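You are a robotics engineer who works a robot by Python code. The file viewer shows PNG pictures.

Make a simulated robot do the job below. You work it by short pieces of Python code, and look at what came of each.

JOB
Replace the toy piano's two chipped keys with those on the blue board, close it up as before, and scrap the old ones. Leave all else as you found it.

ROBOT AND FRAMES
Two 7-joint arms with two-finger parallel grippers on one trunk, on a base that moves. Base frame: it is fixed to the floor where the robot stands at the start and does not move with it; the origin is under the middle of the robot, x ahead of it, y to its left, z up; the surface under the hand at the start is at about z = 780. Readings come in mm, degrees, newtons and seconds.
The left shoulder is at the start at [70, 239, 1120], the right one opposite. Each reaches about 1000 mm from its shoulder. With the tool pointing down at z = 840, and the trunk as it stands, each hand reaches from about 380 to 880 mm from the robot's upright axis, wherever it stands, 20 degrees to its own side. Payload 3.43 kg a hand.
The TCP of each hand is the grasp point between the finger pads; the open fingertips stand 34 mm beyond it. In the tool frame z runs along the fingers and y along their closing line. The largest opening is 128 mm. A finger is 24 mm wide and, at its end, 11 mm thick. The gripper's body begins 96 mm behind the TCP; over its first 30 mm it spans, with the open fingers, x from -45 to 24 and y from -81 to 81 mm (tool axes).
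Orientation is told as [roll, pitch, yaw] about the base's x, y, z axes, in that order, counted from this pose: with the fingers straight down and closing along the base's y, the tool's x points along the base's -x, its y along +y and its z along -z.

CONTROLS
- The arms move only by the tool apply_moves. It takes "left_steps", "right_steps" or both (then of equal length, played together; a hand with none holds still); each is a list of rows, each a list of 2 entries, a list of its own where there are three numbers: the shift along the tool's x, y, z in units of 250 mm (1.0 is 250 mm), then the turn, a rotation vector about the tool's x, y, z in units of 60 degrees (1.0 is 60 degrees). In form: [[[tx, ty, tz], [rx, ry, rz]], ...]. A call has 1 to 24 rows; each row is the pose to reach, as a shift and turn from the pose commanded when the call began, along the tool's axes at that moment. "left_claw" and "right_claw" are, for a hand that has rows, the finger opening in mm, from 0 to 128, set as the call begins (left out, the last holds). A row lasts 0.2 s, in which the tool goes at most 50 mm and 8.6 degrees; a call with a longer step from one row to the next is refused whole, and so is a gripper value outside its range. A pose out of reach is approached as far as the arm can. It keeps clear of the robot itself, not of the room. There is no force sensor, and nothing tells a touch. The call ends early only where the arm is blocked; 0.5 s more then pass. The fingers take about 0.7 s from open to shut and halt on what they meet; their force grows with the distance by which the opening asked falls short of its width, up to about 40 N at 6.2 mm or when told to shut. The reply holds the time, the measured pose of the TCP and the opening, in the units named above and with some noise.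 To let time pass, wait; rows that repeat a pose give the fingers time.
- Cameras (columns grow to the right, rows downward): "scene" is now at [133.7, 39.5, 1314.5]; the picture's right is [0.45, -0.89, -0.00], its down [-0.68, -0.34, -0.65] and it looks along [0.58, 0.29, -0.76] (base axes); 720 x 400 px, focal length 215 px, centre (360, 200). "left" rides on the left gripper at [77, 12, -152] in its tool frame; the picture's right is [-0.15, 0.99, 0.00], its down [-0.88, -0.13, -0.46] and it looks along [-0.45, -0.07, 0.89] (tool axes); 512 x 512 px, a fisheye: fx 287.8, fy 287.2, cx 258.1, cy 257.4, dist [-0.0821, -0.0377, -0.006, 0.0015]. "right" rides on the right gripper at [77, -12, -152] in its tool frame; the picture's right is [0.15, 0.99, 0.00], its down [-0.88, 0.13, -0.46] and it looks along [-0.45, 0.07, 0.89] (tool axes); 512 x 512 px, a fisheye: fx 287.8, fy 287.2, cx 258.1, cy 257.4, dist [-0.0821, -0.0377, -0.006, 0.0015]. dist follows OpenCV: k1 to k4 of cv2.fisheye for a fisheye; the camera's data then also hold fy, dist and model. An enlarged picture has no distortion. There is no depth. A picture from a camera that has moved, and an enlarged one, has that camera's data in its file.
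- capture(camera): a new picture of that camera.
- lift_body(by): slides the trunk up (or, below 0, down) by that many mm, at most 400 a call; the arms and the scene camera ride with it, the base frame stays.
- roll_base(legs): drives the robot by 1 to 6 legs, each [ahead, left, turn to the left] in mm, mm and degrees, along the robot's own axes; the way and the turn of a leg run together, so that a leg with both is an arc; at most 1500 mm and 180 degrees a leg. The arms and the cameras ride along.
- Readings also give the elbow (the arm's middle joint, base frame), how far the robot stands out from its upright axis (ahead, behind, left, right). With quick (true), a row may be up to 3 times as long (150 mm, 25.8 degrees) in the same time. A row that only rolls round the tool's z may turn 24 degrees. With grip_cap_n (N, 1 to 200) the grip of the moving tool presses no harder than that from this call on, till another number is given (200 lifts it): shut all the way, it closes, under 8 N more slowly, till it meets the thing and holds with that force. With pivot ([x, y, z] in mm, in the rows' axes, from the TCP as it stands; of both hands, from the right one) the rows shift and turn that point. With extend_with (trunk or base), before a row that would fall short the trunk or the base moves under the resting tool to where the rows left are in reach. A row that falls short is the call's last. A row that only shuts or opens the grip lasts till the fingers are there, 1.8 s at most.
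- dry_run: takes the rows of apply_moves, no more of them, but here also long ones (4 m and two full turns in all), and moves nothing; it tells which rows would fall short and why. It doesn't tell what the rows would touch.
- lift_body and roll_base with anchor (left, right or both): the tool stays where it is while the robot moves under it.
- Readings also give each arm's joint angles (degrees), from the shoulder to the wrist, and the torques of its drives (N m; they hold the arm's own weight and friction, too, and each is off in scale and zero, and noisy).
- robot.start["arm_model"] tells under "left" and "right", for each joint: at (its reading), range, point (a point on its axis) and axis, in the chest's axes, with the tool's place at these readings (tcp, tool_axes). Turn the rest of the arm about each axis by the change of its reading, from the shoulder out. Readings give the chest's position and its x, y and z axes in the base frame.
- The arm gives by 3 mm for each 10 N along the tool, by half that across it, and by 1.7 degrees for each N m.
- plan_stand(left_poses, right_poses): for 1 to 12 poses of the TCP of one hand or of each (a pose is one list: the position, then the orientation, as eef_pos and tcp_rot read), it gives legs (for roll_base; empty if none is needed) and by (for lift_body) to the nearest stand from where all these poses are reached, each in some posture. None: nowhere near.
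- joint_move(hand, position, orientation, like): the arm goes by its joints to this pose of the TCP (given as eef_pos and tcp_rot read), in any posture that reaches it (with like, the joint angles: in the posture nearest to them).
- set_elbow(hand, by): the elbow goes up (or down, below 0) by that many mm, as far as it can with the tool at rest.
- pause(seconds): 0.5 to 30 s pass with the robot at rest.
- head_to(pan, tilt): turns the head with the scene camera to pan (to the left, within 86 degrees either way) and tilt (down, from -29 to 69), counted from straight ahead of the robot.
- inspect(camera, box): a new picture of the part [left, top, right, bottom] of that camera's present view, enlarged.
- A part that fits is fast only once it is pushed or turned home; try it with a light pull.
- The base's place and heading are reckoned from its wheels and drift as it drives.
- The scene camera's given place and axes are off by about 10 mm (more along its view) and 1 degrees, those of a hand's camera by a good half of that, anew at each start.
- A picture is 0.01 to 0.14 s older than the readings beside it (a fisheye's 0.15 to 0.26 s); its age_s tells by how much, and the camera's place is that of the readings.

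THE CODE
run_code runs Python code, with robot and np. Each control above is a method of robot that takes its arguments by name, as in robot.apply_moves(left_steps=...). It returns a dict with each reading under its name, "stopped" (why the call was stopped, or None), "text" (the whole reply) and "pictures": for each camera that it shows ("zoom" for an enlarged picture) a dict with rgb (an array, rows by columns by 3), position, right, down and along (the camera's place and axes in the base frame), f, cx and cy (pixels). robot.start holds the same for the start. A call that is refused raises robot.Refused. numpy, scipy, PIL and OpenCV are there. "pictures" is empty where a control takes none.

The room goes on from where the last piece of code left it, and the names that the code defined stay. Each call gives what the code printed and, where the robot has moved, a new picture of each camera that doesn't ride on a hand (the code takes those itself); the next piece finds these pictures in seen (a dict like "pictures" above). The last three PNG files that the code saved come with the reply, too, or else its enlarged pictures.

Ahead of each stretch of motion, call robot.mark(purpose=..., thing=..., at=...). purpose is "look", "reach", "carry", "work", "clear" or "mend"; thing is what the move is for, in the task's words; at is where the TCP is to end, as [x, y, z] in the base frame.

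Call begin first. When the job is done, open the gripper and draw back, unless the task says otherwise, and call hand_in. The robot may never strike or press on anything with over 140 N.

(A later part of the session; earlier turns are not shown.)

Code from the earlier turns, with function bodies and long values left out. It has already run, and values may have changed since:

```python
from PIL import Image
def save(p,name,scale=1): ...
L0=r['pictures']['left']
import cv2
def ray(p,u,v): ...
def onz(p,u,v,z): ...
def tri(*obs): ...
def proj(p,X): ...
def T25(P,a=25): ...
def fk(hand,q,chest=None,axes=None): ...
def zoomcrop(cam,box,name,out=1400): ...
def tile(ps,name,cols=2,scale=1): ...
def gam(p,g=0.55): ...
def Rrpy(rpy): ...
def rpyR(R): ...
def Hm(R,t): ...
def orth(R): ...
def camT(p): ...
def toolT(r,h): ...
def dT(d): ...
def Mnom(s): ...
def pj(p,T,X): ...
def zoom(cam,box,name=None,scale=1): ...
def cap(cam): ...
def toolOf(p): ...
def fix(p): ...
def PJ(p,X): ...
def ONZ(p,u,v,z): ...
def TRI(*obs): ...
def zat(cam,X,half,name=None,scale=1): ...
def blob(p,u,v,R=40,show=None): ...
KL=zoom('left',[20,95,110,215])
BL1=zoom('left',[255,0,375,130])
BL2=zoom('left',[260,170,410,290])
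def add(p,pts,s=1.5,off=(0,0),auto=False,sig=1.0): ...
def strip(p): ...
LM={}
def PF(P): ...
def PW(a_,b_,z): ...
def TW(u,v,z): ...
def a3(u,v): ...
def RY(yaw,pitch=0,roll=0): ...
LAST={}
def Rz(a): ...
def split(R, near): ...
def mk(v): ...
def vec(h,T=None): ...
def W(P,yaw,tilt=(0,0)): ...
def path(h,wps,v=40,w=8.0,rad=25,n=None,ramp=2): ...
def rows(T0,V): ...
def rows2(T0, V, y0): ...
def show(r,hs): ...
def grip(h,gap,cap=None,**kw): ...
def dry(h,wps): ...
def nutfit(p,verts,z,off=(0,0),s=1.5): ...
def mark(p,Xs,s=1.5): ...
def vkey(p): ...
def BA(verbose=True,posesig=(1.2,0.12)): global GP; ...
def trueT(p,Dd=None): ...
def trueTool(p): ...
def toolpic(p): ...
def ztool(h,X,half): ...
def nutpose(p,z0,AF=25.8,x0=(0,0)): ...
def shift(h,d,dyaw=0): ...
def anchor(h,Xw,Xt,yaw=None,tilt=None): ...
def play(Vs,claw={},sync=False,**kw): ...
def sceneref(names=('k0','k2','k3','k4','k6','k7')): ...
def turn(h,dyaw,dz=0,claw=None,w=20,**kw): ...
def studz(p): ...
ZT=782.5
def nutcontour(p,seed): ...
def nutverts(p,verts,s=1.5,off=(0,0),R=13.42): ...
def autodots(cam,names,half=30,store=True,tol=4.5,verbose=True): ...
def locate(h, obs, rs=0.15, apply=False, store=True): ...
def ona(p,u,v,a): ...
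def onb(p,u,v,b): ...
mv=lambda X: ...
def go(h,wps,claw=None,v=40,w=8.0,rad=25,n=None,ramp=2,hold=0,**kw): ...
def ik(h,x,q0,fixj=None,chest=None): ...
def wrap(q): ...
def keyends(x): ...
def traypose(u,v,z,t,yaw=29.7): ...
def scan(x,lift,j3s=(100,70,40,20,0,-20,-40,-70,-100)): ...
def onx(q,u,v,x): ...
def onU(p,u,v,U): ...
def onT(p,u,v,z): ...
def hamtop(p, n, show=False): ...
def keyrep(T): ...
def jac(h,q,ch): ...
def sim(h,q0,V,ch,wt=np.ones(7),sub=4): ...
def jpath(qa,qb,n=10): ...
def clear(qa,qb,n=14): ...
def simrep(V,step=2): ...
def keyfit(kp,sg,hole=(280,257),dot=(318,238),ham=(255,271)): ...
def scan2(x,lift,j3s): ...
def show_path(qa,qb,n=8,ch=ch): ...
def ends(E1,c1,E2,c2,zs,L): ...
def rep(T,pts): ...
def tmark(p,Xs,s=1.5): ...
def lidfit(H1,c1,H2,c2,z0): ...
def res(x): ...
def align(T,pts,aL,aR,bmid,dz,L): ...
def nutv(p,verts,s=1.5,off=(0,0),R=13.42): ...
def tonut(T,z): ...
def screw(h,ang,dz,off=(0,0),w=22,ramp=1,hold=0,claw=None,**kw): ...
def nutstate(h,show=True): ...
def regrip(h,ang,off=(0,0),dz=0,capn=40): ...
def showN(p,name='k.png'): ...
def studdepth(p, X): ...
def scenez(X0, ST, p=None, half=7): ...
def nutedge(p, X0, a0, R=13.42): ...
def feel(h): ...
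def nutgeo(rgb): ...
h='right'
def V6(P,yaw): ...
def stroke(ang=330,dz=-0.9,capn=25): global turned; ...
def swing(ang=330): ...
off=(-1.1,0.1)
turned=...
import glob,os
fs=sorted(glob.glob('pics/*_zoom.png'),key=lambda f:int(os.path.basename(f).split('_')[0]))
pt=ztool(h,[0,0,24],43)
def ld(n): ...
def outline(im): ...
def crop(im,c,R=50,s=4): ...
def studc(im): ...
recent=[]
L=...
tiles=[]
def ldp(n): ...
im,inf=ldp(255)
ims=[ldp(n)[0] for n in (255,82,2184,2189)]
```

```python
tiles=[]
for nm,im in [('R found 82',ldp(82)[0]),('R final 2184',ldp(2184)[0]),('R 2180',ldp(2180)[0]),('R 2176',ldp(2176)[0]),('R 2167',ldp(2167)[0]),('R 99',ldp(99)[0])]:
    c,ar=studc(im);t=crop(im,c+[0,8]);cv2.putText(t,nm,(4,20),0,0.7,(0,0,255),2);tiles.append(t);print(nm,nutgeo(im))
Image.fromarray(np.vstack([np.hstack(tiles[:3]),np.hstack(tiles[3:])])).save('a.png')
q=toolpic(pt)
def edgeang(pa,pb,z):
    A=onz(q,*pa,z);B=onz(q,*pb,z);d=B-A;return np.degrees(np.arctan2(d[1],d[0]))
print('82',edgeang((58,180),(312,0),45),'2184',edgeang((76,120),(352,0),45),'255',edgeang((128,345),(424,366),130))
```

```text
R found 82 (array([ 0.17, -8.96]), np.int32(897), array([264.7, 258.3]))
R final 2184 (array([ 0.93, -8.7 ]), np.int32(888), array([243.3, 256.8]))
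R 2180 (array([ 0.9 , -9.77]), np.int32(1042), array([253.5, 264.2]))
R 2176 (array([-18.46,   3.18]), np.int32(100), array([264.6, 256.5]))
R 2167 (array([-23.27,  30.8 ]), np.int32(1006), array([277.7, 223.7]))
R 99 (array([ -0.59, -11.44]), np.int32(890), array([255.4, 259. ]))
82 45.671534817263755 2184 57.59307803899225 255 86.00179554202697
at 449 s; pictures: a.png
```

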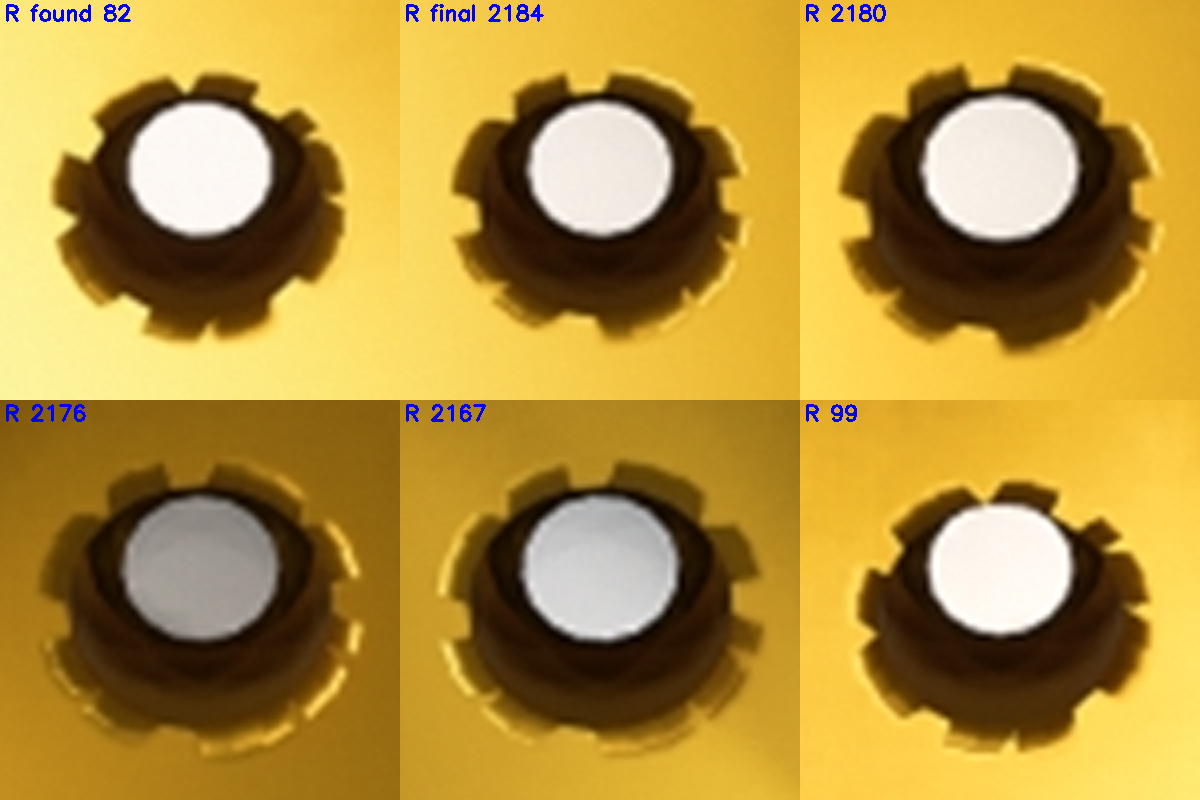

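```python
r=screw(h,-40,-0.05,off,w=14,hold=2);turned+=40
tq,lag,mv_=feel(h)
pt2=ztool(h,[0,0,24],43);print(nutgeo(pt2['rgb']));showN(pt2)
c,ar=studc(pt2['rgb']);c0,_=studc(pt['rgb']);Image.fromarray(np.hstack([crop(pt['rgb'],c0+[0,8]),crop(pt2['rgb'],c+[0,8])])).save('a.png')
```

```text
yaw -208 lag 1.0 tq7 0.14 gap 23.9 piano [0.15 0.09] [-0.16  0.1 ] None
Traceback (most recent call last):
  File "code211", line 4, in <module>
    pt2=ztool(h,[0,0,24],43);print(nutgeo(pt2['rgb']));showN(pt2)
                                   ~~~~~~^^^^^^^^^^^^
  File "code181", line 8, in nutgeo
    w=((c[...,2]>0.75*c[...,0])&(c[...,2]>150)).astype(np.uint8);n,lab,st,ce=cv2.connectedComponentsWithStats(w);k=1+np.argmax(st[1:,4]);S=ce[k]
                                                                                                                     ~~~~~~~~~^^^^^^^^^^
ValueError: attempt to get argmax of an empty sequence
at 450 s; pictures: scene, 2413_zoom.png, 2415_zoom.png
```

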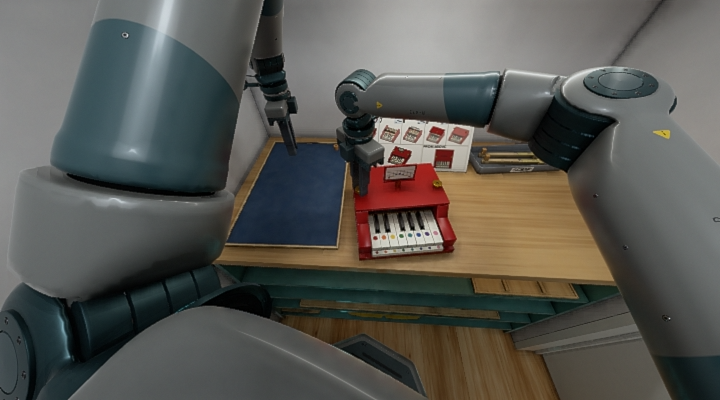

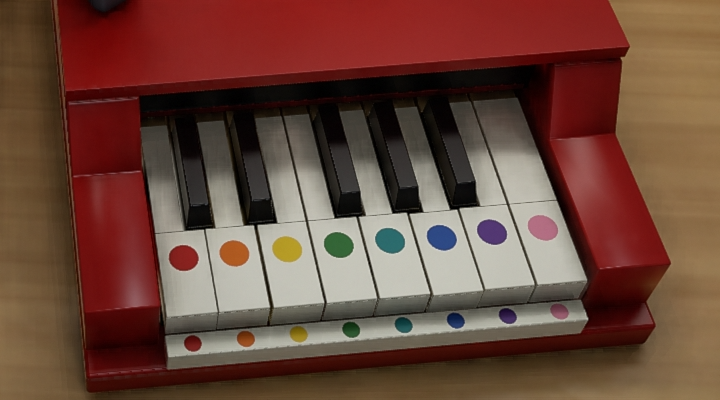

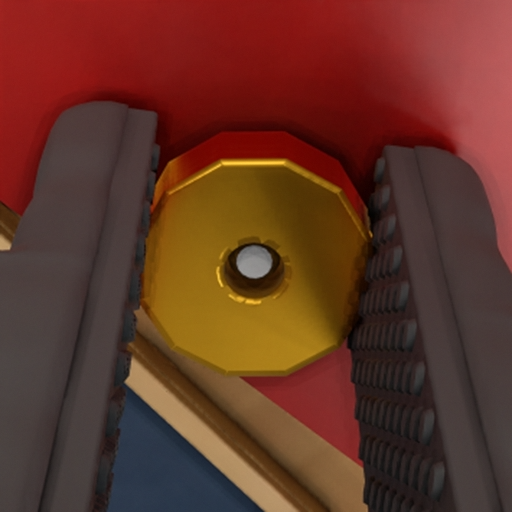

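```python
def holefit(im):
    c,ar=studc(im);t=crop(im,c+[0,8]).astype(np.float32);t=cv2.GaussianBlur(t,(0,0),2)
    col=t[:,190:210].mean(1);G=col[:,1];B=col[:,2]
    w=np.nonzero(B>0.5*B.max())[0]
    return t.astype(np.uint8),G
tl=[]
for nm,im in [('found',ld(255)),('now',pt2['rgb'])]:
    c,ar=studc(im);t=crop(im,c+[0,8]);
    for y in range(80,330,20): cv2.line(t,(0,y),(30,y),(255,255,255),1)
    cv2.putText(t,nm,(4,20),0,0.7,(0,0,255),2);tl.append(t)
    g=cv2.GaussianBlur(crop(im,c+[0,8]).astype(np.float32),(0,0),1.5)[:,195:205].mean(1)
    d=np.gradient(g[:,1]);db=np.gradient(g[:,2])
    top=70+np.argmin(d[70:100]);bot=295+np.argmax(d[295:330]);sb=215+np.argmin(db[215:250])
    print(nm,'hole top',top,'bottom',bot,'stud lower edge',sb,'-> from hole bottom',(bot-sb)/4)
Image.fromarray(np.hstack(tl)).save('a.png')
```

```text
found hole top 86 bottom 314 stud lower edge 229 -> from hole bottom 21.25
now hole top 90 bottom 321 stud lower edge 233 -> from hole bottom 22.0
at 450 s; pictures: a.png
```

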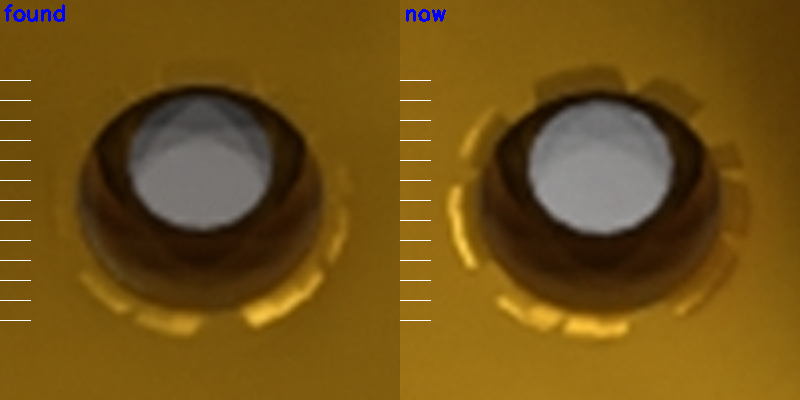

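```python
x0=vec(h);E=PW(-110,-190,1020)
wps=[V6([x0[0],x0[1],975],x0[3]),V6(PW(-60,60,1015),x0[3]+35),V6(E,-100)]
V=path(h,wps,v=42,w=8.3,rad=30)
Q=sim(h,LAST['right_joint angles'],np.vstack([x0,V]),np.array(LAST['chest position']));print(Q[[0,len(Q)//2,-1]].round(0))
for v in V[:8]: print(PF(v[:3]).round(0),round(v[3]))
robot.mark(purpose='clear',thing='left nut, toy piano',at=[float(t) for t in E])
r=play({h:x0[None]},{h:42},quiet=True);print(r['right_finger_gap'])
r=go(h,wps,v=42,w=8.3,rad=30,hold=2,quiet=True)
print(r['stopped'],r['right_eef_pos'],r['right_tcp_rot'],r['right_joint angles'],r['right_finger_gap'],r['left_finger_gap'])
print(sceneref())
z=zoom('scene',[325,150,485,270]);Image.fromarray(z['rgb']).save('a.png')
p=cap(h);Image.fromarray(p['rgb']).save('b.png')
z=zoom('scene',[455,125,585,195]);Image.fromarray(z['rgb']).save('k.png')
```

```text
[[100. -14. -96.  78. -78.  84. 120.]
 [103.   6. -86.  99. -76.  94.  63.]
 [ 99.  26. -82. 103. -79. 100.  -1.]]
[  1. 111. 931.] -208
[ -1. 109. 963.] -207
[-15.  97. 985.] -199
[-30.  85. 995.] -190
[ -44.   73. 1004.] -182
[ -56.   57. 1012.] -174
[ -65.   35. 1015.] -166
[ -71.    7. 1016.] -158
42.0
None [563.2, -78.3, 1020.1] [0.2, 0.2, -100.0] [98.9, 26.0, -81.7, 103.6, -79.6, 99.6, -1.0] 42.0 23.1
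[[ 0.06  0.06]
 [-0.06  0.03]
 [-0.1   0.05]
 [-0.17  0.07]
 [-0.22  0.11]
 [-0.26  0.08]]
at 455 s; pictures: scene, a.png, b.png, k.png
```

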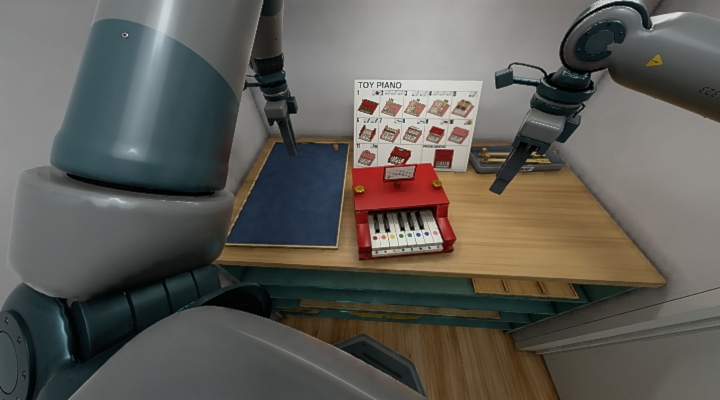

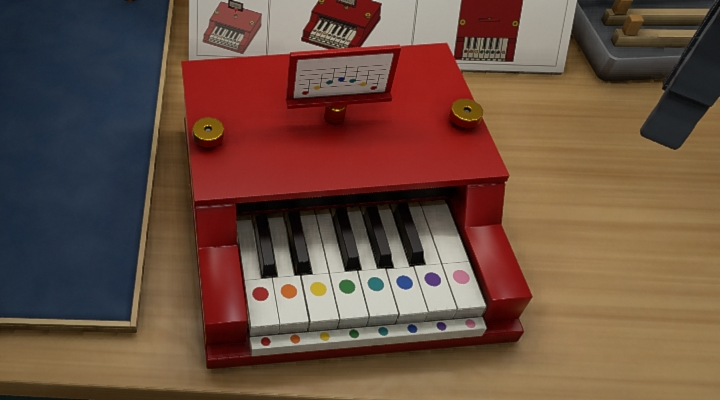

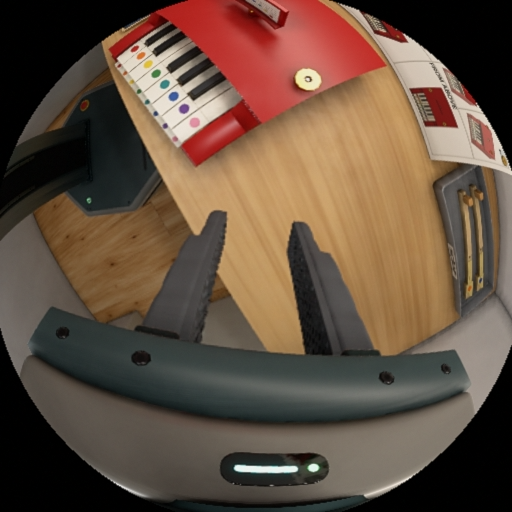

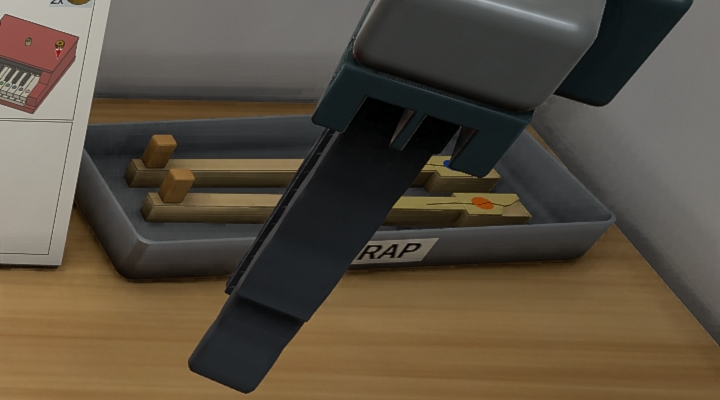

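```python
z=zoom('scene',[300,130,372,170]);Image.fromarray(z['rgb']).save('a.png')
s0=robot.start['pictures']['scene']['rgb'];now=cap('scene')['rgb']
Image.fromarray(np.vstack([s0,now])).resize((1080,1200),Image.LANCZOS).save('b.png')
pl_=cap('left');Image.fromarray(pl_['rgb']).save('k.png')
```

```text
at 455 s; pictures: a.png, b.png, k.png
```

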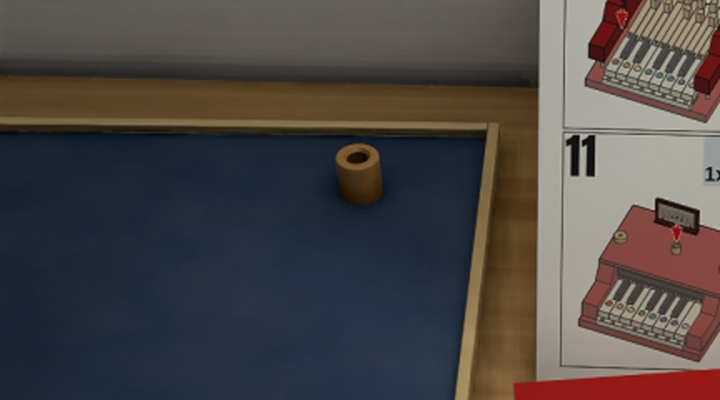

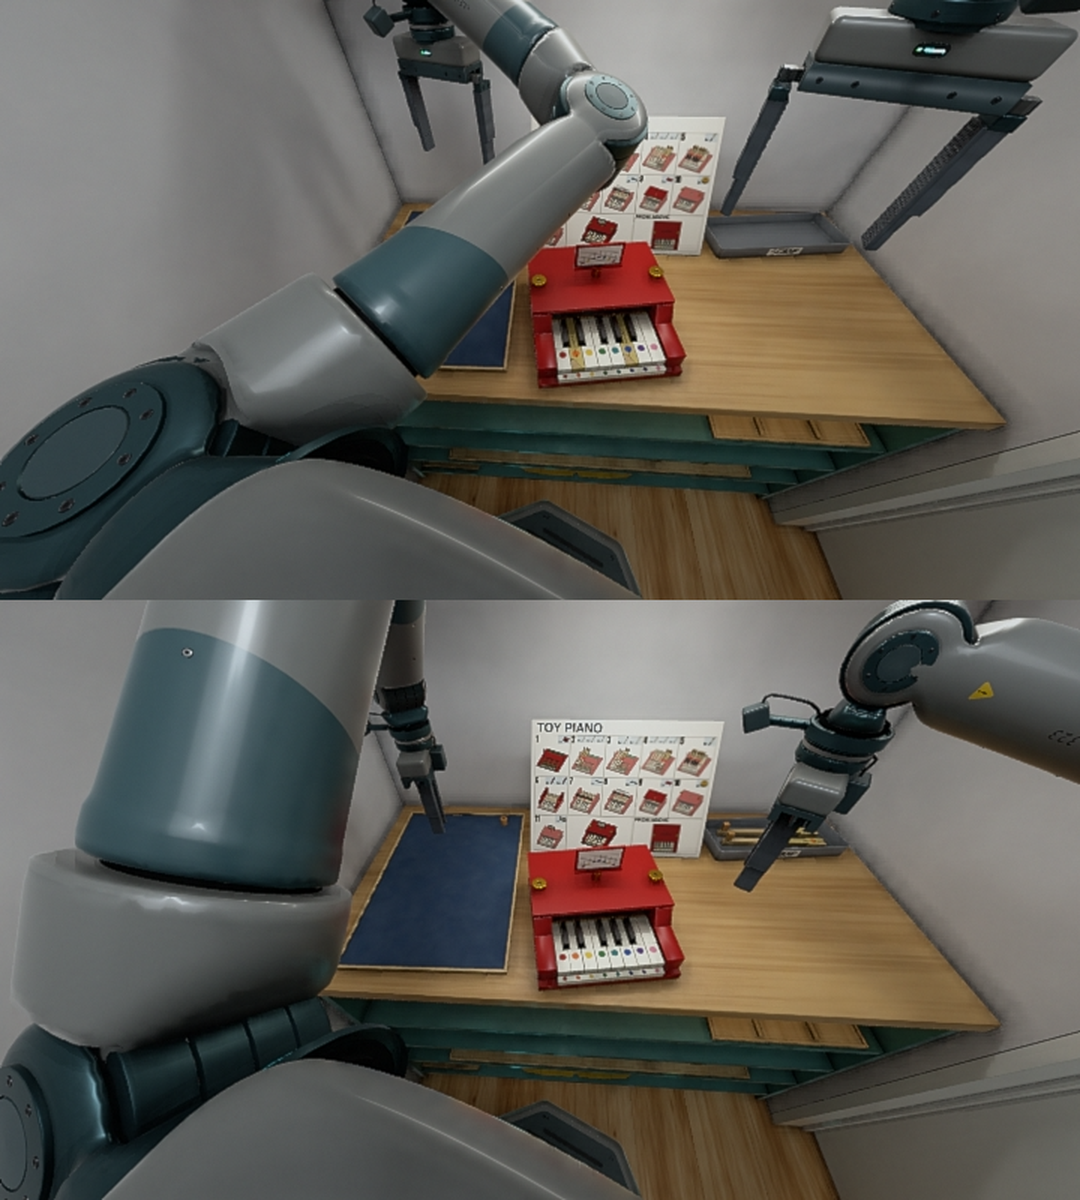

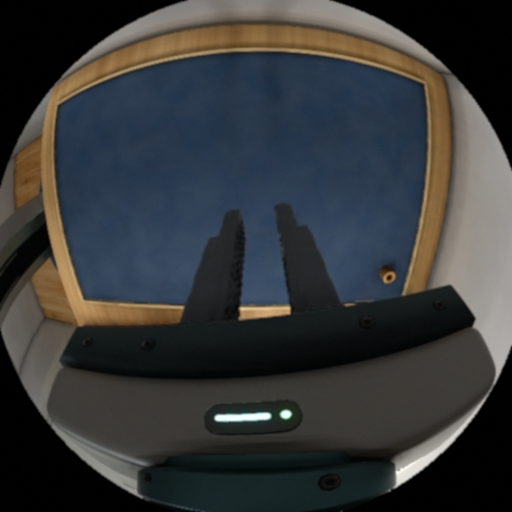

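```python
print(robot.start['pictures'].keys())
ims=[robot.start['pictures']['left']['rgb'] if 'left' in robot.start['pictures'] else L0['rgb'],BL1['rgb'],BL2['rgb'],KL['rgb']]
ims=[cv2.resize(i,(512,512)) for i in ims]
Image.fromarray(np.vstack([np.hstack(ims[:2]),np.hstack(ims[2:])])).save('a.png')
print('now',T25(ONZ(z,358,157,ZT+5+18)))
```

```text
dict_keys(['scene', 'right', 'left'])
now [866.13 113.22 805.5 ]
at 455 s; pictures: a.png
```

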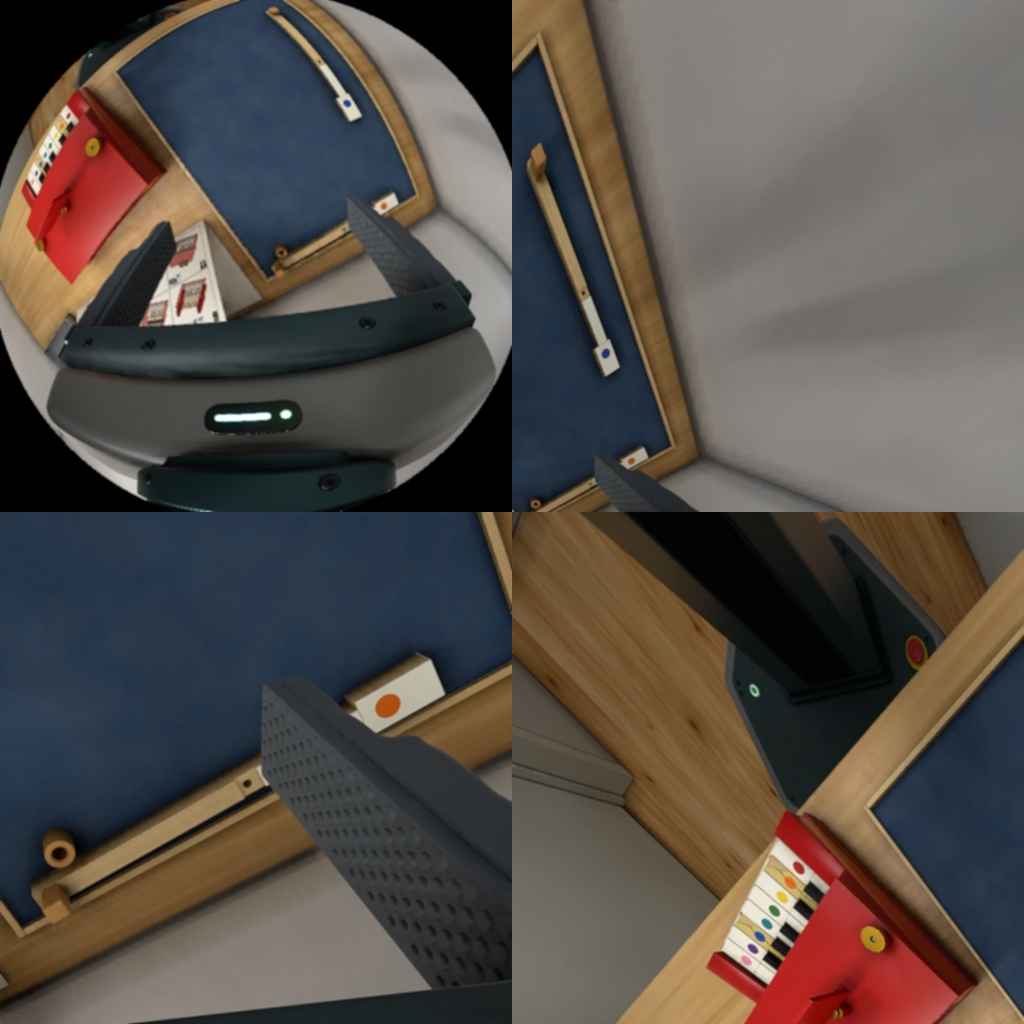

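```python
print('sleeve at start',T25(ONZ(BL2,59,341,ZT+23)))
for n in ['k0','k1','k2','k3','k4','k5','k6','k7']:
    if n in LM: print(n,PF(LM[n]).round(1))
zz=zoom('scene',[355,200,460,262]);Image.fromarray(zz['rgb']).save('a.png')
zz=zoom('scene',[345,158,455,215]);Image.fromarray(zz['rgb']).save('b.png')
zz=zoom('right',[400,150,512,330]);Image.fromarray(zz['rgb']).save('k.png')
```

```text
sleeve at start [866.07 113.69 805.5 ]
k0 [-127.    82.   827.6]
k1 [-127.    58.5  827.6]
k2 [-126.9   35.1  827.6]
k3 [-126.9   11.5  827.6]
k4 [-126.9  -11.9  827.6]
k6 [-126.9  -58.9  827.6]
k7 [-126.9  -82.4  827.6]
at 455 s; pictures: a.png, b.png, k.png
```

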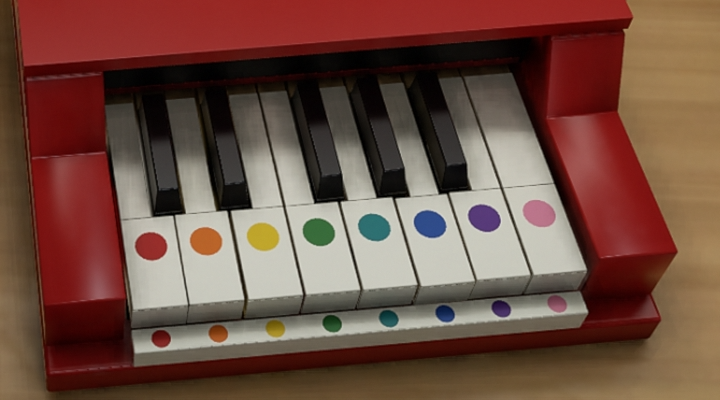

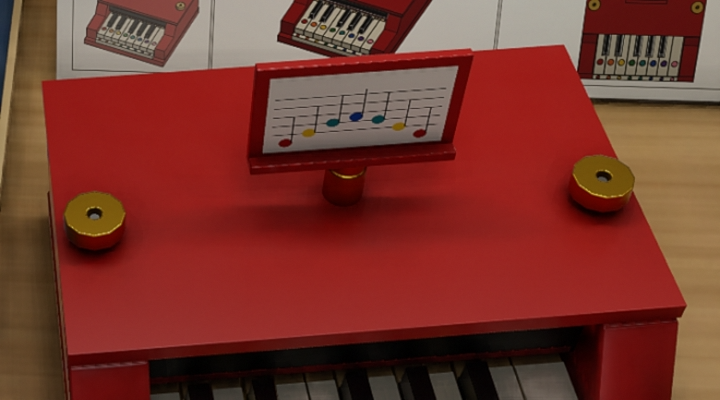

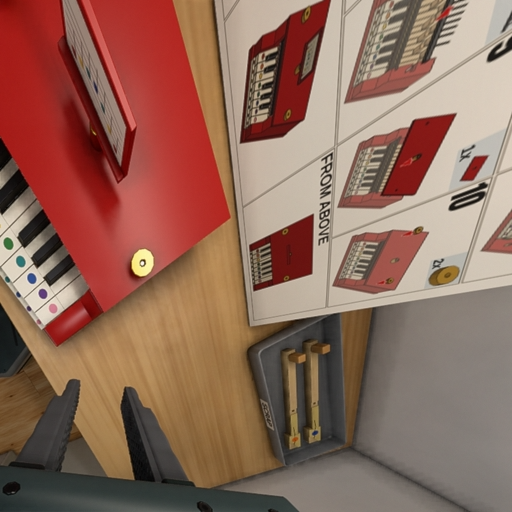

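Request:
hand_in()

```text
Handed in.
```

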